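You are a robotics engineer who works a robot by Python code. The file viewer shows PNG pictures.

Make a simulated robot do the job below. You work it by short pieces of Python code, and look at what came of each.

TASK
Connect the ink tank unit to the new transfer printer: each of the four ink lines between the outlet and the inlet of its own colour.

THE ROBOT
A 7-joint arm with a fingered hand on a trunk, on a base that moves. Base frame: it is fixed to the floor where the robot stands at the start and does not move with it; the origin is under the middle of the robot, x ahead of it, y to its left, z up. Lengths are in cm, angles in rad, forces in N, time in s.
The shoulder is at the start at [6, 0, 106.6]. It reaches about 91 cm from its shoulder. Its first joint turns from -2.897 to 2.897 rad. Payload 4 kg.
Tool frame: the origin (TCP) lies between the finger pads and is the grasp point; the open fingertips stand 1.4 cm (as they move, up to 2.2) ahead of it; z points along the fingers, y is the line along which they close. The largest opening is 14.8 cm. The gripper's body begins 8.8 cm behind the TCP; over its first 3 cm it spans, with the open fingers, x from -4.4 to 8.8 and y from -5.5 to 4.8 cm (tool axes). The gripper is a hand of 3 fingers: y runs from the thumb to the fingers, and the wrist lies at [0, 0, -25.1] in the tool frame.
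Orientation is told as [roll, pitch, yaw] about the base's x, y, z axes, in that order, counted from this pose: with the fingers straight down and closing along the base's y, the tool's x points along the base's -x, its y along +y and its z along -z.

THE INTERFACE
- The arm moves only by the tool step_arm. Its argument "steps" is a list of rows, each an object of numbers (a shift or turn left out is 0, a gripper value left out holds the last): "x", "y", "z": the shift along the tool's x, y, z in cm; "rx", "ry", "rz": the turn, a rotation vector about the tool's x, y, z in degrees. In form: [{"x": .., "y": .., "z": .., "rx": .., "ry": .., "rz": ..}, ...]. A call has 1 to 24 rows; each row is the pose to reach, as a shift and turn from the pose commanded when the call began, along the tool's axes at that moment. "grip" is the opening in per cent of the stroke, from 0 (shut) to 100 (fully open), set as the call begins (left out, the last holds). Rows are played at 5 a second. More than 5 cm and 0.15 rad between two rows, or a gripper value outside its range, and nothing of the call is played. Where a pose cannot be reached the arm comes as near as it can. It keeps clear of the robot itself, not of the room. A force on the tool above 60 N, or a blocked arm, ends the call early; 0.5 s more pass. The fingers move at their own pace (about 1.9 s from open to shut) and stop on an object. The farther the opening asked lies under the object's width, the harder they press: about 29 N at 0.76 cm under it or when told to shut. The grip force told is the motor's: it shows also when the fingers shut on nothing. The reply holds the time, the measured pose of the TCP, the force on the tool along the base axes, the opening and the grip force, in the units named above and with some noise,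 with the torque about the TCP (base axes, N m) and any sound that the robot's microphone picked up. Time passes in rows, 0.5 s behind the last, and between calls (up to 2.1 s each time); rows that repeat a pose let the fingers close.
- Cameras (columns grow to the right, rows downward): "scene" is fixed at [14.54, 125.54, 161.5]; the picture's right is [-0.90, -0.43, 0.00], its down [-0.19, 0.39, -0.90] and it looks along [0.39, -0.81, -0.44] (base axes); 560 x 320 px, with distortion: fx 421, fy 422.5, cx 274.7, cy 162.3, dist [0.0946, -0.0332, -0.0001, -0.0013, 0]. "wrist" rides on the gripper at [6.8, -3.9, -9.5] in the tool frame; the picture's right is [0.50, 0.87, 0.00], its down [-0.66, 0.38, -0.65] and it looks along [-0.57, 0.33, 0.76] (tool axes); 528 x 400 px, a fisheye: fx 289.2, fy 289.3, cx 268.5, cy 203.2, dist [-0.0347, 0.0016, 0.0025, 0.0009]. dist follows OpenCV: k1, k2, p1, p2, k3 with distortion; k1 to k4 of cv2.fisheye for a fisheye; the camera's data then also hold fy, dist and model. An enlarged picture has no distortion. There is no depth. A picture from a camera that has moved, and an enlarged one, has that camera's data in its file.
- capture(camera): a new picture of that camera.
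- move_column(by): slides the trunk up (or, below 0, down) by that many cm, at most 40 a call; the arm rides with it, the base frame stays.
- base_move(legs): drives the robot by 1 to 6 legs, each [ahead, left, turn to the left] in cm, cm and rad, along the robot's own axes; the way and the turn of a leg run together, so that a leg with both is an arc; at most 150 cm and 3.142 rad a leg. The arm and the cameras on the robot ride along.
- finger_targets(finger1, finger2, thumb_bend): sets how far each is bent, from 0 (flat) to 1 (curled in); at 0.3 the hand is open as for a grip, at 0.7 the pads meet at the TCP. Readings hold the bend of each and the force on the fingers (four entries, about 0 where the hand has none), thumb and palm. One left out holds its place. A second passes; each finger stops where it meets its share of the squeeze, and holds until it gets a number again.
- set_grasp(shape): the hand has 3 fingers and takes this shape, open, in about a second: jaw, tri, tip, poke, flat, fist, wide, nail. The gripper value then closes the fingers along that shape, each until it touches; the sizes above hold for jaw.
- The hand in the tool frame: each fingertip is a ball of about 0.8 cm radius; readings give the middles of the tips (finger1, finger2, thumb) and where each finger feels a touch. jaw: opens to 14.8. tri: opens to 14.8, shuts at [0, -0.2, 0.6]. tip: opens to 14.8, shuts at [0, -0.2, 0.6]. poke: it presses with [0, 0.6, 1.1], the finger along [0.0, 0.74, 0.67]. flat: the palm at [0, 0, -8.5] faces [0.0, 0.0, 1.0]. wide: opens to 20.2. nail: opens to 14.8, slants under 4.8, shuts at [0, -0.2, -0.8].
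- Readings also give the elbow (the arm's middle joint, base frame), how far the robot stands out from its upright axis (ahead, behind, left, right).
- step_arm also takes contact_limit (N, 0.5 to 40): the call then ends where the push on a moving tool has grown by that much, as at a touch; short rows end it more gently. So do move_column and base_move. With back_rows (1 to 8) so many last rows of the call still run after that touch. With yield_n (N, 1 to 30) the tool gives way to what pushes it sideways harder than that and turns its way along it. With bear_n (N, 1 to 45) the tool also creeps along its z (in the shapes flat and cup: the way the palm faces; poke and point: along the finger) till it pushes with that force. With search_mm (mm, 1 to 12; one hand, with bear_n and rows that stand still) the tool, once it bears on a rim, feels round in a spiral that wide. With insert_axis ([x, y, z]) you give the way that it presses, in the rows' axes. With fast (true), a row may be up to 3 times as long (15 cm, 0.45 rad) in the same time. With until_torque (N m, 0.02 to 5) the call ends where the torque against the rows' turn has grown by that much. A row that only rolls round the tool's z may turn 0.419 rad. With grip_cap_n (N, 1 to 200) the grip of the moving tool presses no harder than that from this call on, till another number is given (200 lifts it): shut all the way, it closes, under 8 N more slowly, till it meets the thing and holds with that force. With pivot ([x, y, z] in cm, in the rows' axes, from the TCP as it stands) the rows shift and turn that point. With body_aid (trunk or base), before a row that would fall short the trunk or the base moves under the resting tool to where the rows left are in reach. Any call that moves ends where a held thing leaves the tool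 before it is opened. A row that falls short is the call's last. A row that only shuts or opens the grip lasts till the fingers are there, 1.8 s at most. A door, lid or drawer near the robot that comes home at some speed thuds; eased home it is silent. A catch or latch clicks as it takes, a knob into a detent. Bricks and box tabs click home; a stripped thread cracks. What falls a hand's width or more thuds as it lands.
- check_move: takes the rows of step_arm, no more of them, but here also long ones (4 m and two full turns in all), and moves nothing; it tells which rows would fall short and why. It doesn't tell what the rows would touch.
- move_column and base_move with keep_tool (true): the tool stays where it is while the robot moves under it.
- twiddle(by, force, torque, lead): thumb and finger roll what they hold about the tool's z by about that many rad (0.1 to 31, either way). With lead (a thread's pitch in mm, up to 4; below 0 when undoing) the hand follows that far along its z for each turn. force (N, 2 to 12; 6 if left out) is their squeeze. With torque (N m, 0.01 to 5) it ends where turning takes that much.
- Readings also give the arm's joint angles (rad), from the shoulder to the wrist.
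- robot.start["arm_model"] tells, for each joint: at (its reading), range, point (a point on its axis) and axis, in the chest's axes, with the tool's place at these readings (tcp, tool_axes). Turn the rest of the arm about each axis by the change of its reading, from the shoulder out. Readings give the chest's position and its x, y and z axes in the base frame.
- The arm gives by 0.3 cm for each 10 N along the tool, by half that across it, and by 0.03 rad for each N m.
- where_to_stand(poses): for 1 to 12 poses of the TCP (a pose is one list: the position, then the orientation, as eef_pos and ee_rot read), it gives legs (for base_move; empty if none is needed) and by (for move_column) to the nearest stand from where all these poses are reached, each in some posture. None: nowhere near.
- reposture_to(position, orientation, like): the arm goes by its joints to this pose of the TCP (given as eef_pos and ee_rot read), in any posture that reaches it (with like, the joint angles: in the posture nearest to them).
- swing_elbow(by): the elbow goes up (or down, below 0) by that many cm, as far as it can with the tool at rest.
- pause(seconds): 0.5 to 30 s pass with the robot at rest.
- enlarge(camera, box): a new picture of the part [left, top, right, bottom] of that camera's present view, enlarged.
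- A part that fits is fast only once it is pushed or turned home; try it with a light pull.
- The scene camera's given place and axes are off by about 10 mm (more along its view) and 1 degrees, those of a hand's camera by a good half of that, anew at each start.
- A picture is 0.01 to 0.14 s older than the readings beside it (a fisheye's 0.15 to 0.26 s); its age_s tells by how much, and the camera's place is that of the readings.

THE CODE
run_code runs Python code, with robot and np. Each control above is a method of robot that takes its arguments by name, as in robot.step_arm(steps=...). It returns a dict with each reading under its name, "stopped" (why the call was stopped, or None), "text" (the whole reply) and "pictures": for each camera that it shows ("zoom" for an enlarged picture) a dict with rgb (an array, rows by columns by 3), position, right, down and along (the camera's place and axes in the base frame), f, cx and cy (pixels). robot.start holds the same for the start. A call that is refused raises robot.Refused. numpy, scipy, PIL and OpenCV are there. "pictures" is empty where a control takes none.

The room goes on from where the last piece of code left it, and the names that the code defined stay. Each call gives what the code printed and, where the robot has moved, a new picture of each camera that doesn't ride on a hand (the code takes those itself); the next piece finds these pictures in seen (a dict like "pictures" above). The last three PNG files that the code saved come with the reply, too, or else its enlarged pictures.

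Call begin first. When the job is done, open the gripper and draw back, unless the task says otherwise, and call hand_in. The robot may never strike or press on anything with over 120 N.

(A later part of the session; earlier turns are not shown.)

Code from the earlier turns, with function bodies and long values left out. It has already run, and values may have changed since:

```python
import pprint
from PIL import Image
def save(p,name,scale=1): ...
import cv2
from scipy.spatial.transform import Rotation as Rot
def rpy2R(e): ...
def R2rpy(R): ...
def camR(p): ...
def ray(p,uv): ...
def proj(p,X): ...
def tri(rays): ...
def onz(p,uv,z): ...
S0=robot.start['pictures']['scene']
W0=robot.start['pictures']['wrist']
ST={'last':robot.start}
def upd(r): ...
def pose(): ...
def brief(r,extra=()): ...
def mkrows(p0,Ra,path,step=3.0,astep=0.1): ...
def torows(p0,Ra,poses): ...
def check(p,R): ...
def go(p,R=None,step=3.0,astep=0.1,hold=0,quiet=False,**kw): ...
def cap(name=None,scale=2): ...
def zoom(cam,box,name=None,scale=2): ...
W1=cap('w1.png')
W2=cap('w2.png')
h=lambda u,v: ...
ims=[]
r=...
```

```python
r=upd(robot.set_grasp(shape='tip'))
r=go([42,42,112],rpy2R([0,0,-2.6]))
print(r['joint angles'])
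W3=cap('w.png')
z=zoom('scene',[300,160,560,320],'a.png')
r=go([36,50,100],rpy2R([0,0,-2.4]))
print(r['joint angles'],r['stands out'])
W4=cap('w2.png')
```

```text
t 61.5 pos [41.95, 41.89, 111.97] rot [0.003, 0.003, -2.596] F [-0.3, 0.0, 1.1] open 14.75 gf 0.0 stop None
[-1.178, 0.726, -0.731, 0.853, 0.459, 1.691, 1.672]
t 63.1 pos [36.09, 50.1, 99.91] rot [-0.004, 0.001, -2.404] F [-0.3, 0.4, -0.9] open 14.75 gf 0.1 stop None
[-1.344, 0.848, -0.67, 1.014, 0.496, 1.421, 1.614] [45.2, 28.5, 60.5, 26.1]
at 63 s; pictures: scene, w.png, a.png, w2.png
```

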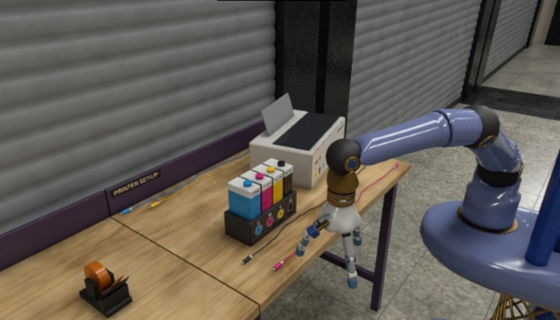

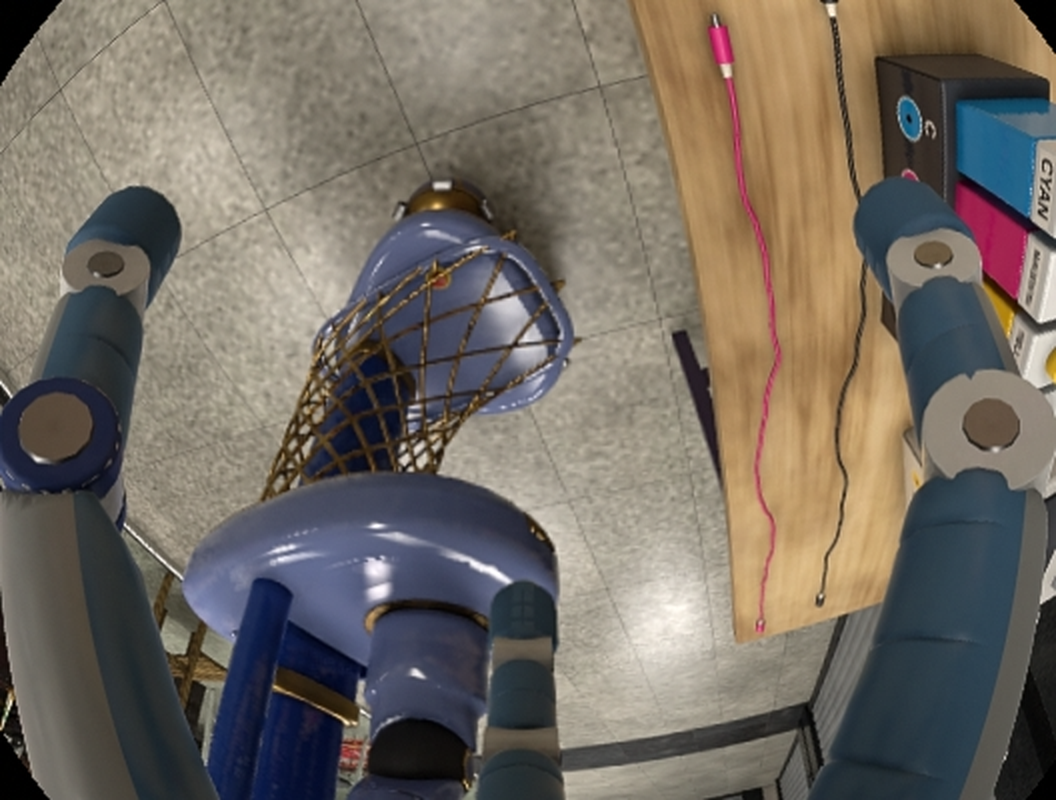

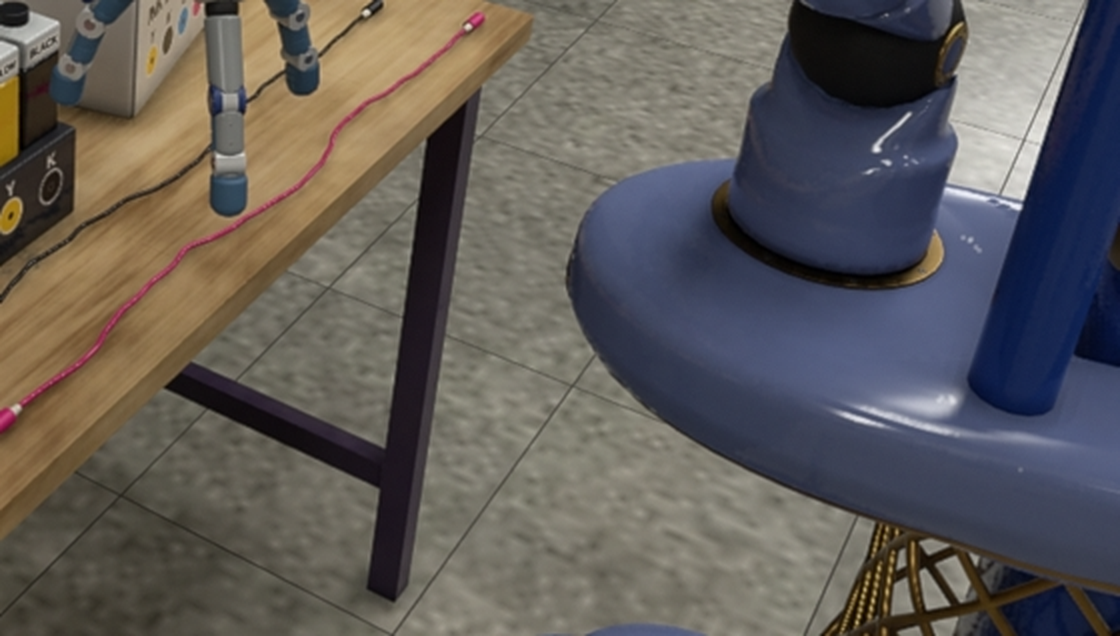

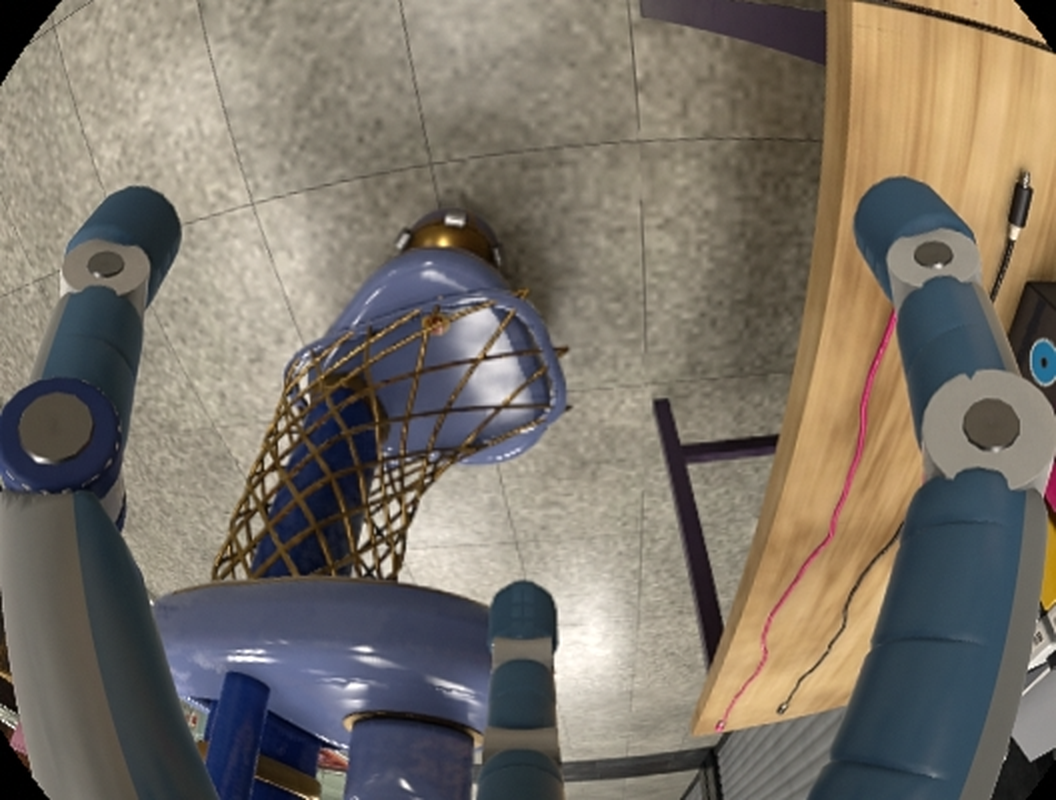

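```python
for uv in [(567,280),(600,360),(700,445),(870,520),(1000,565),(1119,595),(620,185),(700,160)]:
    print(uv,[onz(z,h(*uv),zz)[:2] for zz in (76,80,84,88)])
print('W4 disc bottom')
for uv in [(215,580),(300,576),(400,580),(480,596)]:
    o,d=ray(W4,h(*uv)); print(uv,[onz(W4,h(*uv),zz)[:2] for zz in (74,76,78,80,82)])
print('W3')
for uv in [(183,590),(260,502),(400,474),(520,505),(557,560)]:
    print(uv,[onz(W3,h(*uv),zz)[:2] for zz in (76,80,84,88)])
print('lattice front',tri([ray(W3,h(562,283)),ray(W4,h(567,349))]),tri([ray(W3,h(516,231)),ray(W4,h(526,291))]))
print('leg',tri([ray(W3,h(680,332)),ray(W4,h(661,400))]))
print('left leg',onz(W4,h(642,15),0))
print('corner',tri([ray(W3,h(738,640)),ray(W4,h(698,734)),ray(W0,h(265,84))]))
print('Mright',tri([ray(W3,h(760,627)),ray(W4,h(721,724)),ray(W0,h(291,159))]))
print('Kright',tri([ray(W3,h(820,600)),ray(W4,h(783,707)),ray(W0,h(273,259))]))
print('gold ring',[onz(z,h(*uv),89.5) for uv in [(715,205),(870,288),(942,255)]])
for uv in [(400,580),(405,545),(435,485)]:
    o,d=ray(W4,h(*uv)); print('lat',o+d*(0-o[1])/d[1])
for uv in [(438,472),(447,440),(470,415)]:
    o,d=ray(W3,h(*uv)); print('lat',o+d*(0-o[1])/d[1])
for uv in [(875,525),(850,590),(825,635)]:
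    o,d=ray(z,h(*uv)); print('lat S',o+d*(0-o[1])/d[1])
```

```text
(567, 280) [array([22.03, -6.31]), array([21.68, -0.14]), array([21.33,  6.03]), array([20.98, 12.2 ])]
(600, 360) [array([17.9 ,  4.04]), array([17.74,  9.73]), array([17.59, 15.41]), array([17.43, 21.09])]
(700, 445) [array([ 9.68, 11.49]), array([ 9.91, 16.82]), array([10.13, 22.16]), array([10.36, 27.5 ])]
(870, 520) [array([-1.95, 14.76]), array([-1.18, 19.95]), array([-0.41, 25.13]), array([ 0.36, 30.31])]
(1000, 565) [array([-10.06,  15.72]), array([-8.91, 20.86]), array([-7.75, 26.  ]), array([-6.6 , 31.14])]
(1119, 595) [array([-17.14,  15.39]), array([-15.65,  20.55]), array([-14.17,  25.7 ]), array([-12.69,  30.85])]
(620, 185) [array([ 19.91, -24.51]), array([ 19.66, -17.49]), array([ 19.41, -10.47]), array([19.16, -3.45])]
(700, 160) [array([ 13.5 , -32.67]), array([ 13.55, -25.27]), array([ 13.6 , -17.86]), array([ 13.65, -10.46])]
W4 disc bottom
(215, 580) [array([-22.89,  11.73]), array([-19.43,  14.3 ]), array([-15.96,  16.88]), array([-12.5 ,  19.45]), array([-9.03, 22.02])]
(300, 576) [array([-7.52, 10.76]), array([-4.93, 13.39]), array([-2.33, 16.02]), array([ 0.27, 18.65]), array([ 2.87, 21.27])]
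(400, 580) [array([5.43, 7.5 ]), array([ 7.3 , 10.31]), array([ 9.17, 13.13]), array([11.03, 15.94]), array([12.9 , 18.75])]
(480, 596) [array([13.38,  1.79]), array([14.8 ,  4.92]), array([16.22,  8.05]), array([17.64, 11.19]), array([19.05, 14.32])]
W3
(183, 590) [array([-54.2,   6.5]), array([-45.41,  10.22]), array([-36.62,  13.93]), array([-27.84,  17.65])]
(260, 502) [array([-14.37,  17.46]), array([-9.09, 20.21]), array([-3.81, 22.97]), array([ 1.47, 25.72])]
(400, 474) [array([ 7.53, 12.81]), array([10.89, 15.97]), array([14.24, 19.14]), array([17.59, 22.3 ])]
(520, 505) [array([17.28,  1.13]), array([19.78,  5.32]), array([22.27,  9.51]), array([24.77, 13.7 ])]
(557, 560) [array([ 15.63, -12.01]), array([18.28, -6.67]), array([20.92, -1.32]), array([23.56,  4.03])]
lattice front (array([25.91,  2.52, 29.62]), [0.1, 0.1]) (array([23.12, 14.93, 28.62]), [0.35, 0.35])
leg (array([ 39.81, -37.67,   2.3 ]), [0.09, 0.09])
left leg [55.64 50.05  0.  ]
corner (array([ 34.41, -43.71,  82.04]), [0.86, 0.61, 0.28])
Mright (array([ 39.06, -38.38,  83.03]), [0.77, 0.22, 0.82])
Kright (array([ 49.47, -36.93,  82.91]), [0.77, 0.16, 0.82])
gold ring [array([11.98, -0.95, 89.5 ]), array([ 0.92,  6.07, 89.5 ]), array([-3.88, -0.9 , 89.5 ])]
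lat [ 0.45  0.   68.66]
lat [ 0.28  0.   62.66]
lat [ 3.67  0.   51.99]
lat [ 2.07  0.   62.85]
lat [ 2.9   0.   56.31]
lat [ 6.93  0.   52.55]
lat S [-4.58  0.   64.26]
lat S [-4.2   0.   57.11]
lat S [-3.38  0.   51.72]
at 63 s; pictures: none, as the robot has not moved
```

```python
def Rof(psi,t,phi):
    psi,t,phi=np.radians([psi,t,phi])
    f=np.array([np.cos(psi),np.sin(psi),0]);up=np.array([0,0,1.])
    Z=np.sin(t)*f-np.cos(t)*up;A=np.cos(t)*f+np.sin(t)*up;B=np.cross(Z,A)
    a=np.array([np.cos(phi),np.sin(phi),0]);z=np.array([0,0,1.]);b=np.cross(z,a)
    return np.array([A,B,Z]).T@np.array([a,b,z])
print(R2rpy(Rof(0,0,30)))
R=Rof(-11,45,30)
print(check([52,22,95],R))
r=go([44,30,104],Rof(-11,20,30),grip=25)
r=upd(robot.finger_targets(finger1=1.0,finger2=0.6,thumb_bend=0.6))
r=go([52,22,95],R)
print(r['joint angles'],r['fingertips'],r['elbow'])
p=cap('w.png')
u=proj(p,[[63.5,20.5,88]])[0];print(u)
z=zoom('wrist',[u[0]-44,u[1]-33,u[0]+44,u[1]+33],'a.png')
print({a:b for a,b in p.items() if a!='rgb'});print({a:b for a,b in z.items() if a!='rgb'},z['rgb'].shape)
```

```text
[ 0.    0.   -2.62]
every row is in reach
fingertips at the last pose, as now bent (base frame): [[58.1, 20.9, 100.6], [48.2, 15.5, 91.9], [50.9, 29.5, 91.9]]
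t 65.2 pos [44.06, 30.19, 104.11] rot [0.177, 0.302, -2.78] F [-0.1, 0.2, 0.2] open 4.03 gf 7.1 stop None
t 68.0 pos [51.97, 21.78, 95.02] rot [0.468, 0.658, -2.642] F [-0.5, 0.3, -0.8] open 3.38 gf 0.0 stop None
[-1.641, 0.712, -1.154, 2.119, 0.108, 0.166, 1.909] [[-1.79, -1.0, -4.51], [-2.29, 1.38, 0.68], [0.01, -1.85, -0.08]] [7.64, 23.36, 131.36]
[297.63  66.28]
{'position': array([ 49.41,  29.18, 104.5 ]), 'right': array([ 0.51, -0.61,  0.61]), 'down': array([-0.84, -0.5 ,  0.2 ]), 'along': array([ 0.19, -0.62, -0.76]), 'f': 289.2, 'cx': 268.5, 'cy': 203.2, 'fy': 289.3, 'dist': array([-0.03,  0.  ,  0.  ,  0.  ]), 'model': 'fisheye', 'age_s': 0.164}
{'position': array([ 49.41,  29.18, 104.5 ]), 'right': array([ 0.51, -0.61,  0.61]), 'down': array([-0.84, -0.5 ,  0.2 ]), 'along': array([ 0.19, -0.62, -0.76]), 'f': 1472.2, 'cx': 86.9, 'cy': 1054.1, 'age_s': 0.164} (528, 528, 3)
at 68 s; pictures: scene, w.png, a.png
```

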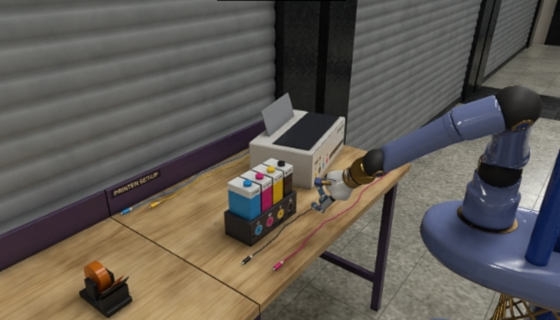

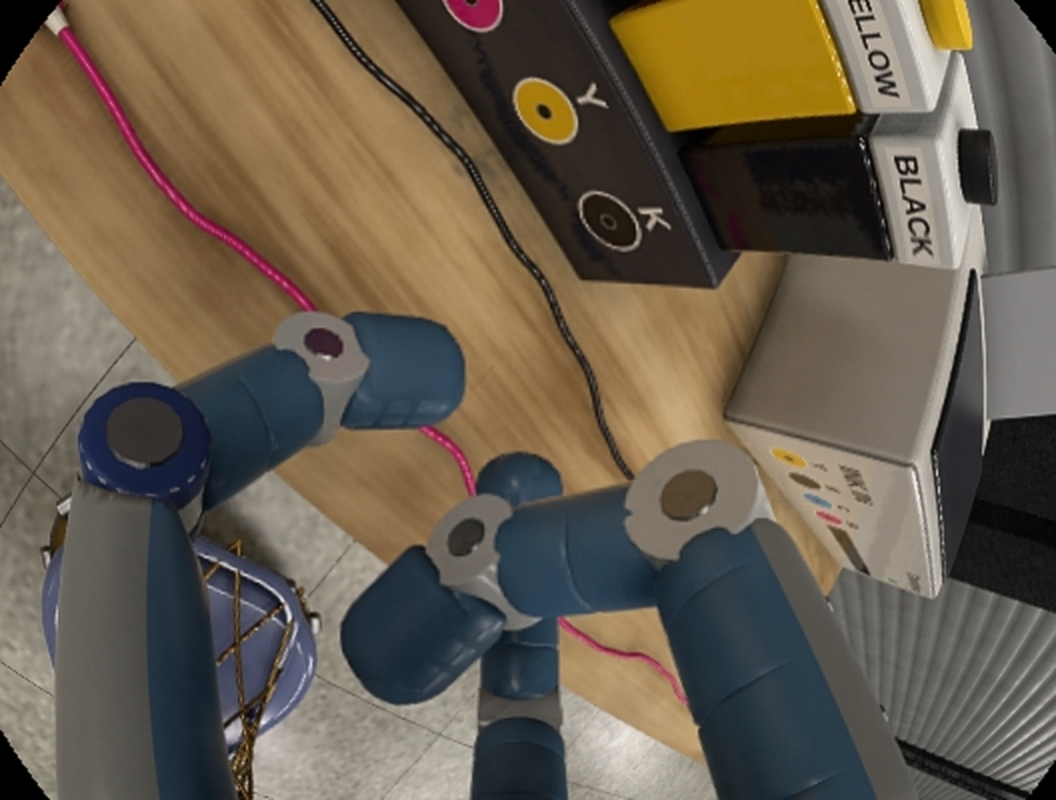

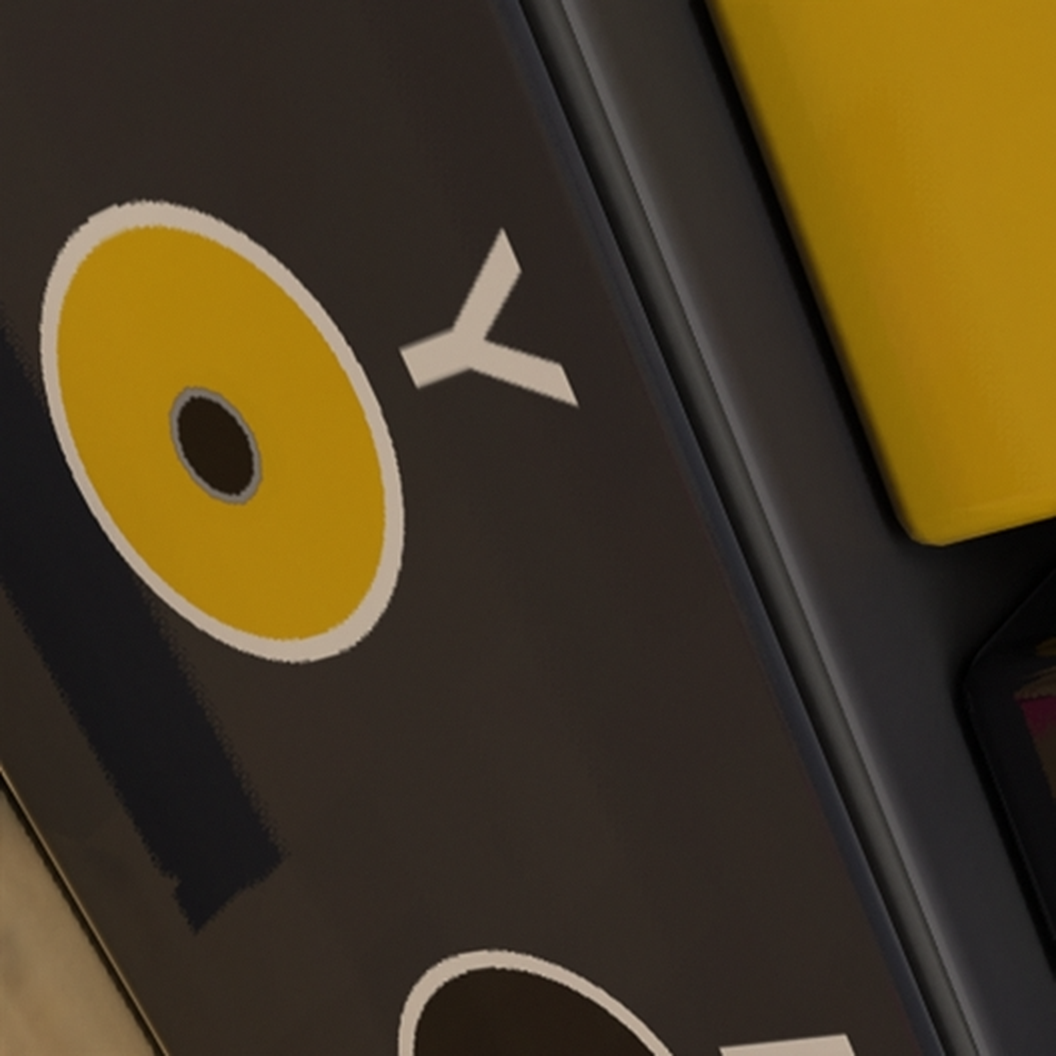

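```python
print(r['bend'],r['finger forces'])
TZ=82.9
def box(c,psi,dep,wid,z0,z1):
    # c: front right corner; psi heading of inward normal
    a=np.radians(psi);n=np.array([np.cos(a),np.sin(a),0]);l=np.array([-np.sin(a),np.cos(a),0])
    ctr=np.array([c[0],c[1],0])+n*dep/2+l*wid/2+[0,0,(z0+z1)/2]
    return ctr,np.array([n,l,[0,0,1]]),np.array([dep/2,wid/2,(z1-z0)/2])
BOX={'tank':box((62.2,12.0),-11.8,11,23,TZ,91.2),'bottles':box((63.3,12.4),-11.8,9,21.8,TZ,103),
'printer':box((65.1,-42),2,26,37.8,TZ,98),'tray':box((82,-34),2,7,23,98,109),
'table':box((34.3,-43.5),-11.4,66,200,TZ-4,TZ),'board':box((95.3,-55.8),-11.4,30,200,TZ,94),'wall':box((98.3,-56.4),-11.4,30,200,TZ,250)}
def bdist(b,X):
    c,A,hh=b;q=np.abs((X-c)@A.T)-hh
    return np.linalg.norm(np.maximum(q,0),axis=-1)+np.minimum(q.max(-1),0)
FB=[0.3,0.5,0.65,0.75,1.0]
FJ=np.array([[[8.2,.6],[7.7,-1.3],[7.6,-4.8]],[[4.5,.6],[5.1,-1.1],[6.8,-4.2]],[[1.7,.65],[2.9,-.9],[5.1,-3.5]],[[.05,.03],[1.6,-1.1],[4.1,-3.4]],[[-2.76,-3.9],[-.7,-3.1],[2.75,-3.6]]])
FD=np.array([[.866,.5],[-.866,.5],[0,-1]])
def handpts(bend):
    P=[[0,0,-11,5.0],[0,0,-16,4],[0,0,-21,3.8],[0,0,-25,5],[7.4,-4.3,-10.3,2.2]]
    for d,b in zip(FD,bend):
        J=np.array([[np.interp(b,FB,FJ[:,i,k]) for k in range(2)] for i in range(3)]+[[3.7,-8.3]])
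        for (rho,zz),rad in zip([J[0],J[1],(J[1]+J[2])/2,J[2],(J[2]+J[3])/2,J[3]],[.8,.95,.9,1.15,1.05,1.2]):
            P.append([d[0]*rho,d[1]*rho,zz,rad])
    return np.array(P)
def clear(p,R,bend=None,skip=()):
    H=handpts(ST['last']['bend'] if bend is None else bend);X=np.array(p)+H[:,:3]@R.T
    out={k:(bdist(b,X)-H[:,3]) for k,b in BOX.items() if k not in skip}
    k=min(out,key=lambda k:out[k].min());return round(float(out[k].min()),2),k,int(out[k].argmin())
def pathclear(p,R,bend=None,skip=(),start=None):
    p0,Ra=pose() if start is None else start
    return min(clear(q,Q,bend,skip) for q,Q in mkrows(p0,Ra,[(p,R)],1.0,0.05))
def sgo(p,R=None,margin=1.5,skip=(),**kw):
    if R is None:R=pose()[1]
    c=pathclear(p,R,skip=skip)
    if c[0]<margin: raise RuntimeError('clearance %s'%(c,))
    return go(p,R,**kw)
CAL={'dp':np.zeros(3),'dr':np.zeros(3)}
def fix(p,cal=None):
    cal=cal or CAL
    Rt=p['Rt'];q=dict(p);D=Rt@Rot.from_rotvec(cal['dr']).as_matrix()@Rt.T
    q['position']=p['raw'][0]+Rt@cal['dp'];M=D@p['raw'][1]
    q['right'],q['down'],q['along']=M.T
    return q
def tag(p):
    P,R=pose();p=dict(p);p['Pt']=P;p['Rt']=R;p['raw']=(np.array(p['position'],float),camR(p));return fix(p)
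def wcap(name=None,scale=2): return tag(cap(name,scale))
def wzoom(p,X,half=44,name=None,scale=2):
    u=proj(p,[X])[0]
    u=np.clip(u,[half,half],[528-half,400-half])
    return tag(zoom('wrist',[u[0]-half,u[1]-half,u[0]+half,u[1]+half],name,scale))
PORT={'tK':[62.8,15.2,87.8],'tY':[63.9,20.6,87.8],'tM':[65.0,26,87.8],'tC':[66.1,31.4,87.8],'pY':[63.5,-8.67,87.94],'pK':[63.66,-13.2,87.95],'pC':[63.82,-17.7,88],'pM':[63.98,-22.23,88]}
PORT={k:np.array(v,float) for k,v in PORT.items()}
PSI={'t':-11.8,'p':2.0}
def axes(psi):
    a=np.radians(psi);return np.array([np.cos(a),np.sin(a),0]),np.array([-np.sin(a),np.cos(a),0]),np.array([0,0,1.])
def rectify(z,X,e1,e2,half=2.6,res=50):
    g=np.arange(-half*res,half*res+1)/res
    A,B=np.meshgrid(g,g);P=X+A[...,None]*e1+B[...,None]*e2
    uv=proj(z,P.reshape(-1,3)).reshape(A.shape+(2,)).astype(np.float32)
    im=cv2.remap(np.asarray(z['rgb']).astype(np.uint8),uv[...,0],uv[...,1],cv2.INTER_LINEAR,borderMode=cv2.BORDER_REPLICATE)
    return im
from scipy.ndimage import map_coordinates,gaussian_filter
from scipy.optimize import least_squares
def findport(z,key,rad=1.36,srch=1.1):
    n,l,up=axes(PSI[key[0]]);X=PORT[key];res=50;half=2.8
    im=rectify(z,X,-l,-up,half,res);g=gaussian_filter(im.astype(float).min(2),1.2)
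    gy,gx=np.gradient(g);c0=half*res
    th=np.linspace(0,2*np.pi,72,endpoint=False);cs,sn=np.cos(th),np.sin(th)
    best=(-1e9,)
    o=np.arange(-srch*res,srch*res+1,2.);OX,OY=np.meshgrid(o,o)
    for rr in rad*res*np.array([.92,.96,1,1.04,1.08]):
        xs=(c0+OX[...,None]+rr*cs).round().astype(int);ys=(c0+OY[...,None]+rr*sn).round().astype(int)
        s=np.clip(gx[ys,xs]*cs+gy[ys,xs]*sn,-6,6).mean(-1);i=np.unravel_index(s.argmax(),s.shape)
        if s[i]>best[0]:best=(s[i],c0+OX[i],c0+OY[i],rr)
    _,cx,cy,rr=best
    rs=rr+np.arange(-6,6.01,.25)
    pr=map_coordinates(g,[cy+sn[:,None]*rs,cx+cs[:,None]*rs],order=1);d=np.gradient(pr,axis=1)*4
    k=d.argmax(1);ok=(d.max(1)>0.4*np.median(d.max(1)))&(k>0)&(k<len(rs)-1)
    pts=np.c_[cx+cs*rs[k],cy+sn*rs[k]][ok]
    def f(v):
        dx,dy=(pts-v[:2]).T;a=np.arctan2(dy,dx);return np.hypot(dx,dy)-v[2]-v[3]*np.cos(2*a)-v[4]*np.sin(2*a)
    s=least_squares(lambda v:np.r_[f(v),0.5*v[3:]],[cx,cy,rr,0,0],loss='soft_l1',f_scale=.5);v=s.x;e=f(v)
    good=float((np.abs(e)<1.0).sum()/72)
    Xh=X-l*(v[0]-c0)/res-up*(v[1]-c0)/res
    vis=im.copy();cv2.circle(vis,(int(v[0]*16),int(v[1]*16)),int(v[2]*16),(0,255,0),1,cv2.LINE_AA,4);cv2.drawMarker(vis,(int(round(v[0])),int(round(v[1]))),(255,0,0),0,8)
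    return dict(X=Xh,uv=proj(z,[Xh])[0],good=good,rad=v[2]/res,vis=vis,z=z,key=key)
p=wcap();vis=[]
for k in ['tK','tY']:
    z=wzoom(p,PORT[k]);d=findport(z,k);print(k,d['X'],d['good'],d['rad']);vis.append(d['vis'])
Image.fromarray(np.hstack(vis)).save('a.png')
print(repr(p['position'].tolist()),p['right'].tolist(),clear(*pose()))
```

```text
[1.0, 0.6, 0.61] [0.1, 0.0, 0.1, 0.0, 0.0, 0.0]
tK [62.7  14.74 88.49] 0.1527777777777778 1.5192935307311646
tY [63.85 20.36 88.02] 0.16666666666666666 1.2472635407787602
[49.41, 29.18, 104.5] [0.5073358905622453, -0.6052209279036609, 0.6134475711703851] (9.95, 'table', 11)
at 68 s; pictures: a.png
```

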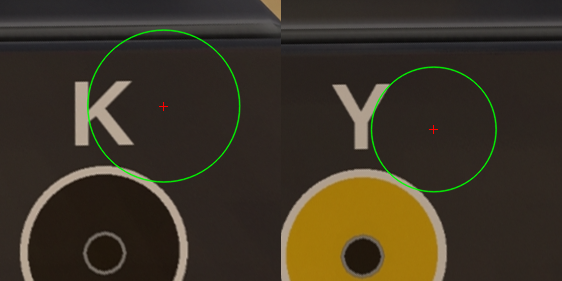

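```python
W5=p
Mc=p['Rt'].T@p['raw'][1]; Mp=p['Rt'].T@(p['raw'][0]-p['Pt']); print(Mc,Mp)
def retag(q):
    q=dict(q);q['raw']=(np.array(q['position'],float),camR(q));q['Rt']=q['raw'][1]@Mc.T;q['Pt']=q['raw'][0]-q['Rt']@Mp;return q
W0,W1,W2,W3,W4=[retag(q) for q in (W0,W1,W2,W3,W4)]
OBS0=[]
for k,L in {'pY':[(W0,471,483),(W1,340,240),(W2,359,92),(W5,789,458)],'pM':[(W0,354,441),(W1,195,185),(W2,202,119),(W5,828,518)],
'tK':[(W0,647,542),(W1,608,358),(W5,609,221)],'tY':[(W0,674,556),(W1,650,389),(W5,544,111)],'tC':[(W0,719,581),(W1,717,444),(W3,909,119),(W4,1043,362)],'tM':[(W0,698,569),(W1,685,418),(W5,473,2)],
'prt':[(W0,500,572),(W1,359,335),(W2,380,138),(W5,917,466)],'prb':[(W0,506,470),(W1,398,241),(W2,431,77),(W5,725,414)],'tcb':[(W0,627,507),(W1,574,310),(W2,655,68),(W5,581,278)],
'Mr':[(W0,291,159),(W3,760,627),(W4,721,724)],'Kr':[(W0,273,259),(W3,820,600),(W4,783,707)],'Ml':[(W0,797,533),(W1,824,384),(W2,975,74),(W3,721,45)],'Kl':[(W0,762,567),(W1,779,443),(W2,960,168),(W4,1021,203)]}.items():
    for q,u,v in L: OBS0.append((k,q,np.array([u/2-.25,v/2-.25])))
def bundle(OBS,cal0=None,prior=1.0):
    keys=sorted({o[0] for o in OBS})
    X0=np.array([tri([ray(fix(q),uv) for kk,q,uv in OBS if kk==k])[0] for k in keys])
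    dirs=[q['raw'][1].T@ray(fix(q,{'dp':np.zeros(3),'dr':np.zeros(3)}),uv)[1] for k,q,uv in OBS]
    def res(v,full=False):
        D=Rot.from_rotvec(v[3:6]).as_matrix();X=v[6:].reshape(-1,3);e=[]
        for (k,q,uv),dc in zip(OBS,dirs):
            Rt=q['Rt'];o=q['raw'][0]+Rt@v[:3];d=Rt@D@Rt.T@q['raw'][1]@dc
            w=X[keys.index(k)]-o;e.append(np.cross(d,w)/np.linalg.norm(w)*20)
        e=np.array(e)
        if full:return e
        return np.r_[e.ravel(),v[:3]*0.02*prior,v[3:6]*1.0*prior]
    s=least_squares(res,np.r_[CAL['dp'],CAL['dr'],X0.ravel()],loss='soft_l1',f_scale=0.05)
    e=np.linalg.norm(res(s.x,True),axis=1)
    return {'dp':s.x[:3],'dr':s.x[3:6]},dict(zip(keys,s.x[6:].reshape(-1,3))),e
c,X,e=bundle(OBS0);print(c['dp'],np.degrees(c['dr']),e);pprint.pprint(X)
```

```text
[[ 0.5  -0.65 -0.57]
 [ 0.87  0.38  0.33]
 [ 0.   -0.66  0.76]] [ 6.82 -3.87 -9.47]
[0.26 0.53 0.91] [-0.39  0.03  0.08] [0.01 0.01 0.01 0.01 0.01 0.01 0.01 0.   0.04 0.04 0.02 0.02 0.01 0.   0.04 0.03 0.04 0.02 0.03 0.04 0.02 0.13 0.1  0.03 0.08 0.02 0.05 0.01 0.06
 0.06 0.03 0.03 0.03 0.01 0.09 0.06 0.01 0.09 0.05 0.04 0.02 0.02 0.01 0.05 0.05 0.03 0.04]
{'Kl': array([64.91, 42.4 , 82.88]),
 'Kr': array([ 49.64, -36.3 ,  82.55]),
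 'Ml': array([55.7 , 40.63, 82.94]),
 'Mr': array([ 39.3 , -37.74,  82.67]),
 'pM': array([ 64.  , -21.58,  86.74]),
 'pY': array([63.57, -7.94, 86.76]),
 'prb': array([63.75, -3.63, 82.72]),
 'prt': array([63.66, -3.44, 97.13]),
 'tC': array([66.18, 32.47, 86.66]),
 'tK': array([62.85, 16.36, 86.84]),
 'tM': array([64.91, 26.93, 86.82]),
 'tY': array([63.91, 21.75, 86.78]),
 'tcb': array([62.31, 12.94, 82.61])}
at 68 s; pictures: none, as the robot has not moved
```

```python
CAL.update(c)
for k in X:
    if k in PORT: PORT[k]=X[k]
PORT['pK']=X['pY']+(X['pM']-X['pY'])/3;PORT['pC']=X['pY']+(X['pM']-X['pY'])*2/3
TZ=82.15
BOX={'tank':box((62.2,12.9),-11.8,11,23,TZ,90.4),'bottles':box((63.3,13.3),-11.8,9,21.8,TZ,102.3),
'printer':box((65.1,-41.3),2,26,37.8,TZ,97.3),'tray':box((82,-33),2,7,23,97,108.5),
'table':box((34.3,-43.0),-11.4,66,200,TZ-4,TZ),'board':box((95.3,-55.8),-11.4,30,200,TZ,93.5),'wall':box((98.3,-56.4),-11.4,30,200,TZ,250)}
OBS=[]
def observe(keys=None,store=True,maxd=42,srch=0.9):
    p=wcap();out=[]
    for k in keys or PORT:
        w=PORT[k]-p['position'];dist=np.linalg.norm(w);n=axes(PSI[k[0]])[0]
        if dist>maxd or w@n/dist<0.3 or w@p['along']/dist<0.6: continue
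        u=proj(p,[PORT[k]])[0];m=289*1.9/dist
        if not(m<u[0]<528-m and m<u[1]<400-m): continue
        z=wzoom(p,PORT[k],half=max(44,1.5*m));d=findport(z,k,rad=1.55,srch=srch)
        out.append(d)
        if store and d['good']>0.75: OBS.append((k,z,d['uv']))
    print([(d['key'],round(d['good'],2),round(d['rad'],2),np.round(d['X']-PORT[d['key']],2).tolist()) for d in out])
    return out
def sheet(ims,name,cols=4):
    ims=list(ims)
    while len(ims)%cols: ims.append(np.zeros_like(ims[0]))
    Image.fromarray(np.vstack([np.hstack(ims[i:i+cols]) for i in range(0,len(ims),cols)])).save(name)
def settle(s=0.8): return upd(robot.pause(seconds=s))
def lookpose(X,R,dist=24,dc=(0,-0.2,1)):
    dc=np.array(dc,float);dc/=np.linalg.norm(dc)
    return np.array(X)-R@(Mc@dc)*dist-R@(Mp+CAL['dp'])
settle();vis=[d['vis'] for d in observe()]
r=upd(robot.set_grasp(shape='tip'))
tc=(PORT['tY']+PORT['tM'])/2;pc=(PORT['pK']+PORT['pC'])/2
for X_,R_ in [(tc,Rof(-11,45,30)),(tc,Rof(30,40,30)),(tc,Rof(-11,20,90)),(tc,Rof(-11,10,150)),(tc,Rof(-11,25,210)),(pc,Rof(0,20,210)),(pc,Rof(0,10,150)),(pc,Rof(0,30,90)),(pc,Rof(10,50,30)),(pc,Rof(0,70,-30))]:
    P_=lookpose(X_,R_,27);print(P_,clear(P_,R_),check(P_,R_).split('\n')[0][:150])
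sheet(vis,'a.png')
```

```text
[('tK', 1.0, np.float64(1.42), [-0.01, -0.04, -0.21]), ('tY', 1.0, np.float64(1.42), [0.01, 0.04, -0.11])]
[56.61 31.07 98.93] (3.84, 'bottles', 5) every row is in reach
[55.05 24.85 99.66] (5.26, 'bottles', 5) every row is in reach
[57.22 30.33 99.67] (4.57, 'bottles', 11) every row is in reach
[ 56.38  25.29 100.51] (0.43, 'bottles', 11) every row is in reach
[55.24 20.91 99.35] (4.83, 'bottles', 17) every row is in reach
[ 56.57 -19.88  99.98] (4.19, 'printer', 11) every row is in reach
[ 55.72 -15.36 100.46] (3.18, 'printer', 11) every row is in reach
[ 53.48 -10.25  98.  ] (6.21, 'printer', 5) every row is in reach
[ 53.09 -11.45  98.05] (7.6, 'printer', 5) every row is in reach
[ 51.69 -14.16  97.07] (6.38, 'table', 11) would fall short: row 1 (row 1: joint 4 at its end (1 is at the shoulder); short by 18.7 cm and 0.541 rad; another posture of the arm reaches the last
at 70 s; pictures: scene, a.png
```

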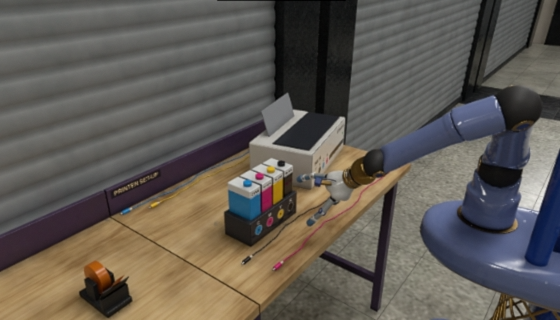

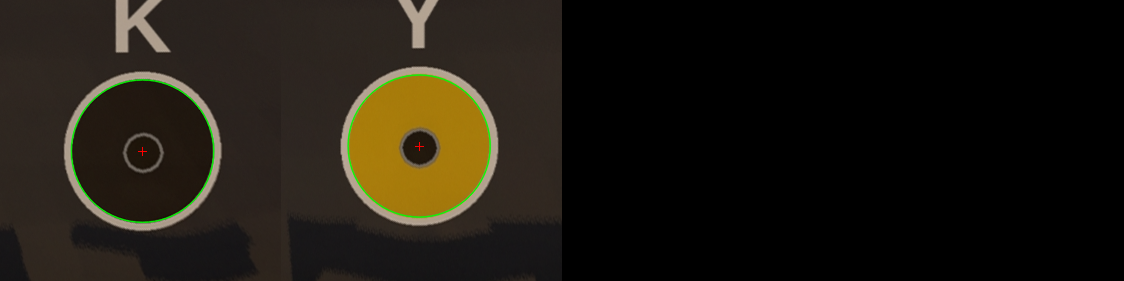

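```python
def findport_r(z,k,rad,srch): return findport(z,k,rad,srch)
_fp=findport
def findport(z,key,rad=1.43,srch=0.9): return _fp(z,key,1.43,srch)
vis=[]
for X_,R_ in [(tc,Rof(-11,45,30)),(tc,Rof(30,40,30)),(tc,Rof(-11,20,90)),(tc,Rof(-11,15,150)),(tc,Rof(-11,25,200)),(pc,Rof(0,20,200)),(pc,Rof(0,15,150)),(pc,Rof(0,30,90)),(pc,Rof(10,45,30)),(pc,Rof(-25,45,30))]:
    P_=lookpose(X_,R_,30)
    while clear(P_,R_)[0]<4: P_=P_+[-1,0,0]
    via=P_+[-4,0,3]
    if pathclear(P_,R_)[0]<3:
        sgo(pose()[0]+[-5,0,3],quiet=True); sgo(via,R_,margin=2.5,quiet=True)
    t=check(P_,R_).split('\n')[0]
    if not t.startswith('every'): print('skip',t[:100]);continue
    r=sgo(P_,R_,margin=2.5,quiet=True);r=settle();print(r['eef_pos'],r['joint angles'],r['elbow'])
    vis+=[cv2.resize(d['vis'],(140,140),interpolation=cv2.INTER_AREA) for d in observe()]
sheet(vis,'a.png',8)
c,X,e=bundle(OBS);print(c['dp'],np.degrees(c['dr']),e);pprint.pprint(X)
```

```text
[55.71, 32.56, 101.14] [-1.581, 0.808, -1.126, 1.665, 0.15, 0.545, 1.941] [8.85, 25.62, 128.59]
[('tK', 1.0, np.float64(1.43), [-0.05, -0.22, -0.28]), ('tY', 1.0, np.float64(1.42), [-0.02, -0.09, -0.18]), ('tM', 1.0, np.float64(1.43), [0.05, 0.23, -0.16]), ('tC', 1.0, np.float64(1.44), [0.01, 0.07, -0.3])]
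[53.53, 25.42, 102.35] [-0.611, 0.197, -0.145, 2.051, 0.293, 0.201, 0.737] [14.56, 5.36, 138.74]
[('tK', 1.0, np.float64(1.43), [-0.03, -0.12, -0.24]), ('tY', 1.0, np.float64(1.42), [-0.01, -0.03, -0.14]), ('tM', 1.0, np.float64(1.43), [0.05, 0.25, -0.14]), ('tC', 1.0, np.float64(1.43), [0.04, 0.17, -0.23])]
[55.73, 31.81, 101.85] [-0.88, 0.599, -0.312, 1.328, -0.099, 1.004, 0.88] [20.76, 16.1, 132.49]
[('tK', 1.0, np.float64(1.44), [-0.04, -0.21, -0.37]), ('tY', 1.0, np.float64(1.43), [-0.01, -0.03, -0.26]), ('tM', 1.0, np.float64(1.43), [0.07, 0.32, -0.28]), ('tC', 1.0, np.float64(1.44), [0.04, 0.2, -0.33])]
[52.22, 26.03, 101.8] [-0.651, 0.424, -0.07, 1.562, -0.183, 0.974, -0.176] [19.8, 10.24, 135.63]
[('tK', 1.0, np.float64(1.43), [-0.03, -0.16, -0.3]), ('tY', 1.0, np.float64(1.43), [-0.0, -0.02, -0.22]), ('tM', 1.0, np.float64(1.43), [0.06, 0.31, -0.24]), ('tC', 1.0, np.float64(1.44), [0.06, 0.28, -0.25])]
[52.53, 20.87, 100.9] [-0.553, 0.298, 0.014, 1.826, -0.449, 0.747, -0.873] [17.49, 7.03, 137.76]
[('tK', 1.0, np.float64(1.44), [-0.01, -0.05, -0.52]), ('tY', 1.0, np.float64(1.43), [0.02, 0.07, -0.43]), ('tM', 1.0, np.float64(1.43), [0.08, 0.39, -0.42]), ('tC', 1.0, np.float64(1.44), [0.1, 0.47, -0.42])]
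[53.84, -20.62, 101.57] [0.389, 0.325, -0.117, 1.737, 0.284, 0.794, -2.587] [18.83, -5.87, 137.21]
[('pY', 1.0, np.float64(1.44), [-0.02, 0.56, -0.58]), ('pK', 1.0, np.float64(1.45), [-0.02, 0.45, -0.59]), ('pC', 1.0, np.float64(1.44), [-0.01, 0.35, -0.6]), ('pM', 1.0, np.float64(1.44), [-0.01, 0.25, -0.61])]
[52.63, -15.37, 102.07] [0.147, 0.278, -0.262, 1.78, 0.22, 0.862, -1.56] [18.29, -2.61, 138.16]
[('pY', 1.0, np.float64(1.43), [-0.01, 0.29, -0.44]), ('pK', 1.0, np.float64(1.44), [-0.01, 0.25, -0.42]), ('pC', 1.0, np.float64(1.43), [-0.01, 0.2, -0.41]), ('pM', 1.0, np.float64(1.43), [-0.01, 0.16, -0.39])]
[51.4, -8.97, 99.96] [-0.016, 0.101, -0.297, 2.171, 0.44, 0.396, -0.641] [12.76, -0.97, 139.59]
[('pY', 1.0, np.float64(1.43), [-0.01, 0.2, -0.14]), ('pK', 1.0, np.float64(1.44), [-0.01, 0.17, -0.12]), ('pC', 1.0, np.float64(1.43), [-0.0, 0.12, -0.12]), ('pM', 1.0, np.float64(1.43), [-0.0, 0.07, -0.1])]
[52.66, -10.24, 101.3] [0.185, 0.101, -0.257, 2.278, 1.435, 0.447, -0.815] [12.65, -2.16, 139.53]
[('pY', 1.0, np.float64(1.44), [-0.01, 0.25, -0.26]), ('pK', 1.0, np.float64(1.45), [-0.01, 0.21, -0.27]), ('pC', 1.0, np.float64(1.44), [-0.01, 0.16, -0.27]), ('pM', 1.0, np.float64(1.44), [-0.0, 0.11, -0.27])]
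[57.07, -4.67, 101.13] [-0.963, 0.298, -0.993, 2.171, 2.327, -0.148, -0.803] [15.44, 8.03, 138.04]
[]
[-0.2   0.42  0.91] [-0.75  0.79  0.36] [0.   0.01 0.01 0.01 0.02 0.03 0.01 0.01 0.02 0.03 0.02 0.02 0.03 0.02 0.05 0.04 0.04 0.04 0.01 0.02 0.02 0.01 0.04 0.04 0.04 0.04 0.03 0.02 0.02
 0.01 0.07 0.08 0.07 0.08 0.07 0.06 0.05 0.04]
{'pC': array([ 63.65, -16.86,  86.59]),
 'pK': array([ 63.52, -12.32,  86.64]),
 'pM': array([ 63.8 , -21.39,  86.54]),
 'pY': array([63.39, -7.8 , 86.68]),
 'tC': array([66.01, 32.6 , 86.66]),
 'tK': array([62.67, 16.32, 86.57]),
 'tM': array([64.9 , 27.16, 86.63]),
 'tY': array([63.78, 21.74, 86.61])}
at 100 s; pictures: scene, a.png
```

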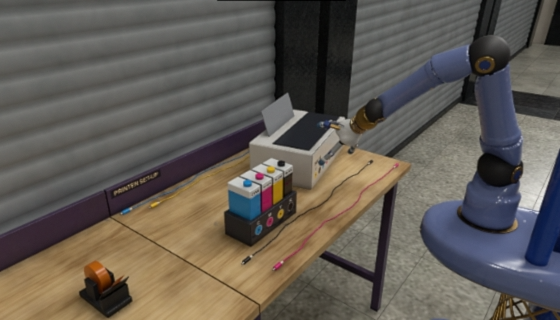

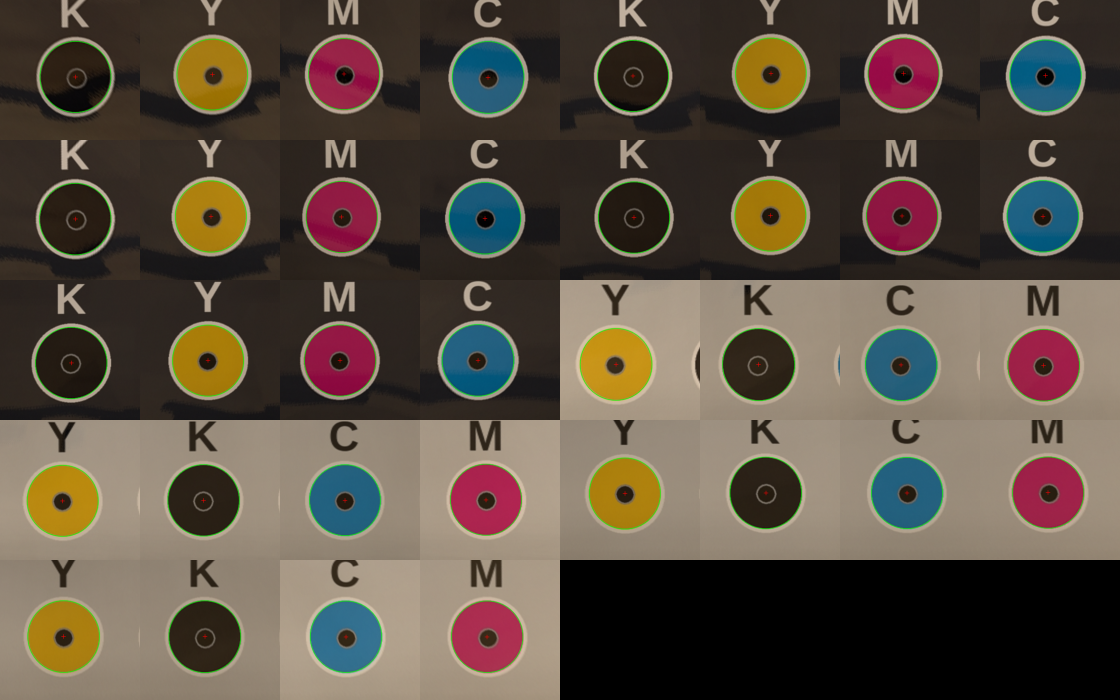

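```python
CAL.update(c);PORT.update(X)
r=sgo([50,-8,101],Rof(0,35,60),grip=30,quiet=True)
for k,R_ in [('pK',Rof(0,35,60)),('pK',Rof(0,45,30)),('pK',Rof(0,25,120)),('tY',Rof(-11,25,120)),('tM',Rof(-11,35,60)),('tM',Rof(-11,45,30))]:
    P_=lookpose(PORT[k],R_,18,dc=(0,-0.35,1))
    while clear(P_,R_)[0]<2.5: P_=P_+[-0.5,0,0.3]
    if pathclear(P_,R_)[0]<2:
        sgo(pose()[0]+[-5,0,3],quiet=True); sgo(P_+[-4,0,3],R_,margin=2,quiet=True)
    t=check(P_,R_).split('\n')[0]
    if not t.startswith('every'): print('skip',t[:100]);continue
    r=sgo(P_,R_,margin=2,quiet=True);r=settle();print(r['eef_pos'],r['joint angles'],r['elbow'])
    observe()
c,X,e=bundle(OBS,prior=0.3);print(c['dp'],np.degrees(c['dr']),e);pprint.pprint(X)
CAL.update(c);PORT.update(X)
```

```text
[58.13, -13.18, 93.45] [1.016, 0.529, 0.827, 2.044, 2.199, -0.208, -2.112] [18.53, -14.98, 134.35]
[('pY', 1.0, np.float64(1.41), [-0.0, 0.06, -0.03]), ('pK', 1.0, np.float64(1.42), [-0.0, 0.04, -0.02]), ('pC', 1.0, np.float64(1.41), [-0.0, 0.04, -0.01]), ('pM', 1.0, np.float64(1.41), [-0.0, 0.03, 0.0])]
[57.19, -12.87, 92.0] [0.642, 0.426, 0.312, 2.215, 2.505, 0.265, -1.815] [20.18, -9.07, 135.99]
[('pY', 1.0, np.float64(1.42), [0.0, -0.06, -0.11]), ('pK', 1.0, np.float64(1.43), [0.0, -0.12, -0.09]), ('pC', 0.6, np.float64(1.42), [0.01, -0.18, -0.07]), ('pM', 0.93, np.float64(1.43), [0.01, -0.26, -0.04])]
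[58.1, -13.03, 95.79] [1.265, 1.1, 1.55, 1.871, 1.759, -1.058, -3.014] [18.63, -27.48, 121.82]
[('pY', 1.0, np.float64(1.42), [-0.0, 0.0, 0.02]), ('pK', 1.0, np.float64(1.42), [0.0, -0.0, 0.0]), ('pC', 1.0, np.float64(1.41), [-0.0, 0.0, 0.02]), ('pM', 0.11, np.float64(1.5), [-0.03, 0.72, -0.8])]
[57.8, 21.83, 96.08] [0.293, 0.916, 1.29, 1.689, 1.761, -1.229, -2.124] [33.22, -4.3, 126.46]
[('tK', 1.0, np.float64(1.42), [-0.02, -0.08, 0.06]), ('tY', 1.0, np.float64(1.42), [-0.01, -0.06, 0.06]), ('tM', 1.0, np.float64(1.43), [-0.01, -0.03, 0.07]), ('tC', 1.0, np.float64(1.43), [0.0, 0.0, 0.08]), ('pY', 0.5, np.float64(1.45), [0.02, -0.58, -0.43])]
[59.78, 27.35, 93.15] [0.072, 0.96, 1.127, 1.649, 1.543, -1.196, -0.867] [34.73, 1.17, 124.74]
[('tK', 0.54, np.float64(1.41), [0.0, 0.01, -0.06]), ('tY', 1.0, np.float64(1.41), [0.0, 0.01, -0.07]), ('tM', 1.0, np.float64(1.41), [0.0, 0.02, -0.09])]
[58.67, 27.64, 92.04] [0.021, 0.949, 1.07, 1.792, 1.319, -1.237, -0.087] [34.58, 2.29, 124.53]
[('tK', 1.0, np.float64(1.41), [-0.04, -0.18, -0.02]), ('tY', 0.65, np.float64(1.42), [-0.03, -0.14, -0.04]), ('tM', 1.0, np.float64(1.42), [-0.02, -0.09, -0.06]), ('tC', 1.0, np.float64(1.42), [-0.01, -0.03, -0.08])]
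[-0.12  0.41  1.  ] [-0.7   0.55  0.2 ] [0.05 0.02 0.03 0.01 0.01 0.02 0.02 0.01 0.02 0.03 0.03 0.02 0.03 0.03 0.04 0.05 0.04 0.04 0.02 0.03 0.02 0.01 0.03 0.04 0.04 0.05 0.04 0.02 0.02
 0.01 0.08 0.08 0.09 0.07 0.06 0.06 0.04 0.05 0.09 0.07 0.03 0.06 0.06 0.08 0.1  0.   0.01 0.01 0.05 0.06 0.02 0.01 0.05 0.09 0.04 0.05 0.01]
{'pC': array([ 63.71, -16.85,  86.52]),
 'pK': array([ 63.54, -12.32,  86.59]),
 'pM': array([ 63.8 , -21.39,  86.56]),
 'pY': array([63.4 , -7.78, 86.61]),
 'tC': array([65.99, 32.59, 86.64]),
 'tK': array([62.66, 16.32, 86.62]),
 'tM': array([64.91, 27.15, 86.58]),
 'tY': array([63.83, 21.72, 86.54])}
at 124 s; pictures: scene, 231_zoom.png, 232_zoom.png, 233_zoom.png
```

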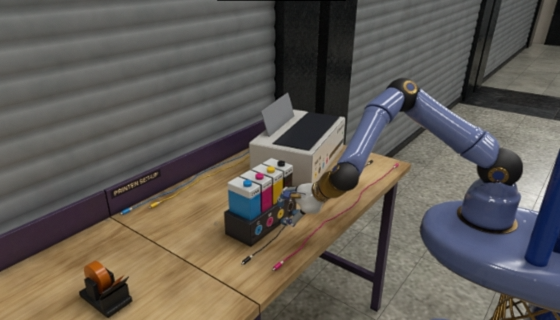

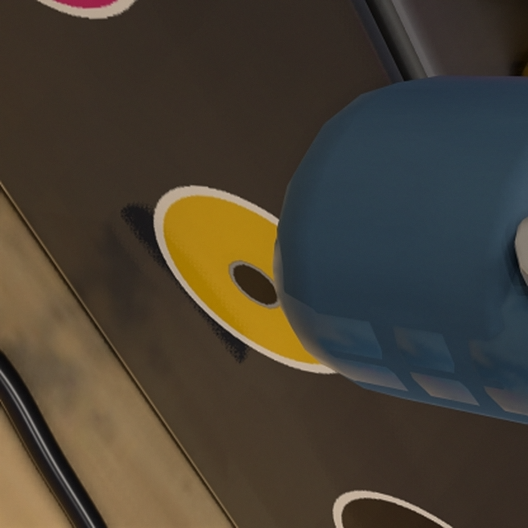

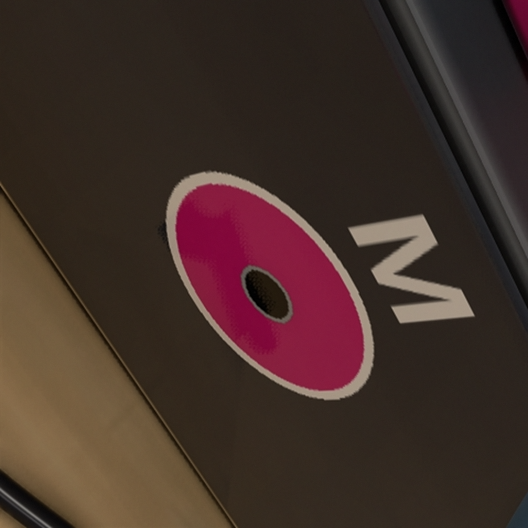

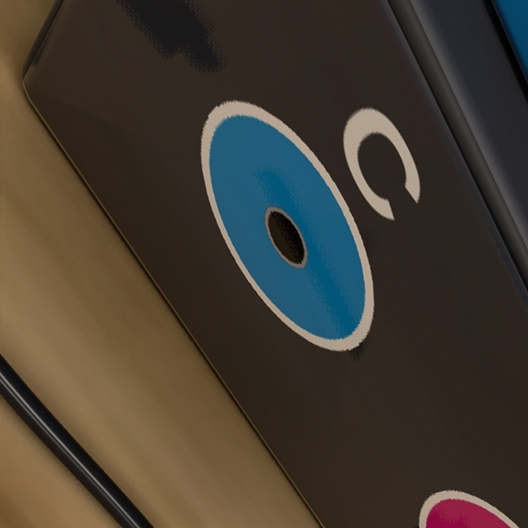

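```python
PSI['t']=np.degrees(np.arctan2(-(PORT['tC']-PORT['tK'])[0],(PORT['tC']-PORT['tK'])[1]));PSI['p']=np.degrees(np.arctan2(-(PORT['pY']-PORT['pM'])[0],(PORT['pY']-PORT['pM'])[1]));print(PSI)
AM=robot.start['arm_model']
def fk(q,chest=None):
    r=ST['last'];cp=np.array(r['chest position'],float) if chest is None else np.array(chest[0],float);CA=np.array(r['chest axes'],float).T if chest is None else chest[1]
    T=np.eye(4);pts=[]
    for i in range(7):
        a=np.array(AM['axis'][i]);a=a/np.linalg.norm(a);p=np.array(AM['point'][i]);pts.append(T[:3,:3]@p+T[:3,3])
        Rm=Rot.from_rotvec(a*(q[i]-AM['at'][i])).as_matrix();M=np.eye(4);M[:3,:3]=Rm;M[:3,3]=p-Rm@p;T=T@M
    tcp=T[:3,:3]@np.array(AM['tcp'])+T[:3,3];R=T[:3,:3]@np.array(AM['tool_axes']).T
    return cp+CA@tcp,CA@R,np.array([cp+CA@x for x in pts])
QR=np.array(AM['range'])
def ik(p,R,q0,chest=None,elbow_w=0.0):
    def f(q):
        P,Q,pts=fk(q,chest)
        return np.r_[(P-p),30*Rot.from_matrix(Q@R.T).as_rotvec(),0.03*(q-q0),elbow_w*(pts[3][2]-150)]
    s=least_squares(f,np.clip(q0,QR[:,0]+.06,QR[:,1]-.06),bounds=(QR[:,0]+.05,QR[:,1]-.05));P,Q,pts=fk(s.x,chest)
    return s.x,np.linalg.norm(f(s.x)[:6]),pts
r=ST['last'];print(fk(r['joint angles'])[0],r['eef_pos'])
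r=sgo([52,30,99],Rof(20,35,30),quiet=True)
ML=np.array([55.7,40.6,82.8]);views=[]
for R_ in [Rof(45,30,30),Rof(80,30,30),Rof(80,40,-30)]:
    P_=lookpose(ML,R_,19,dc=(0,-0.3,1));print(P_,check(P_,R_).split('\n')[0][:200])
    r=sgo(P_,R_,quiet=True);r=settle();print(r['eef_pos'],r['joint angles'],r['elbow'])
    p=wcap();views.append(wzoom(p,ML,50,name='v%d.png'%len(views)))
```

```text
{'t': np.float64(-11.590782841943588), 'p': np.float64(1.717201333636735)}
[58.75 27.7  92.25] [58.67, 27.64, 92.04]
[52.2  37.66 90.39] every row is in reach
[52.12, 37.55, 90.37] [0.171, 1.084, 1.295, 1.77, 1.606, -0.859, -1.21] [36.43, -1.58, 121.42]
[54.51 36.19 90.39] every row is in reach
[54.57, 36.19, 90.61] [0.279, 1.326, 1.468, 1.543, 1.913, -0.958, -2.288] [38.41, -5.59, 114.16]
[54.43 35.26 89.76] every row is in reach
[54.47, 35.29, 89.68] [0.396, 1.302, 1.377, 1.672, 2.002, -0.674, -1.316] [37.51, -9.2, 114.75]
at 133 s; pictures: scene, v0.png, v1.png, v2.png
```

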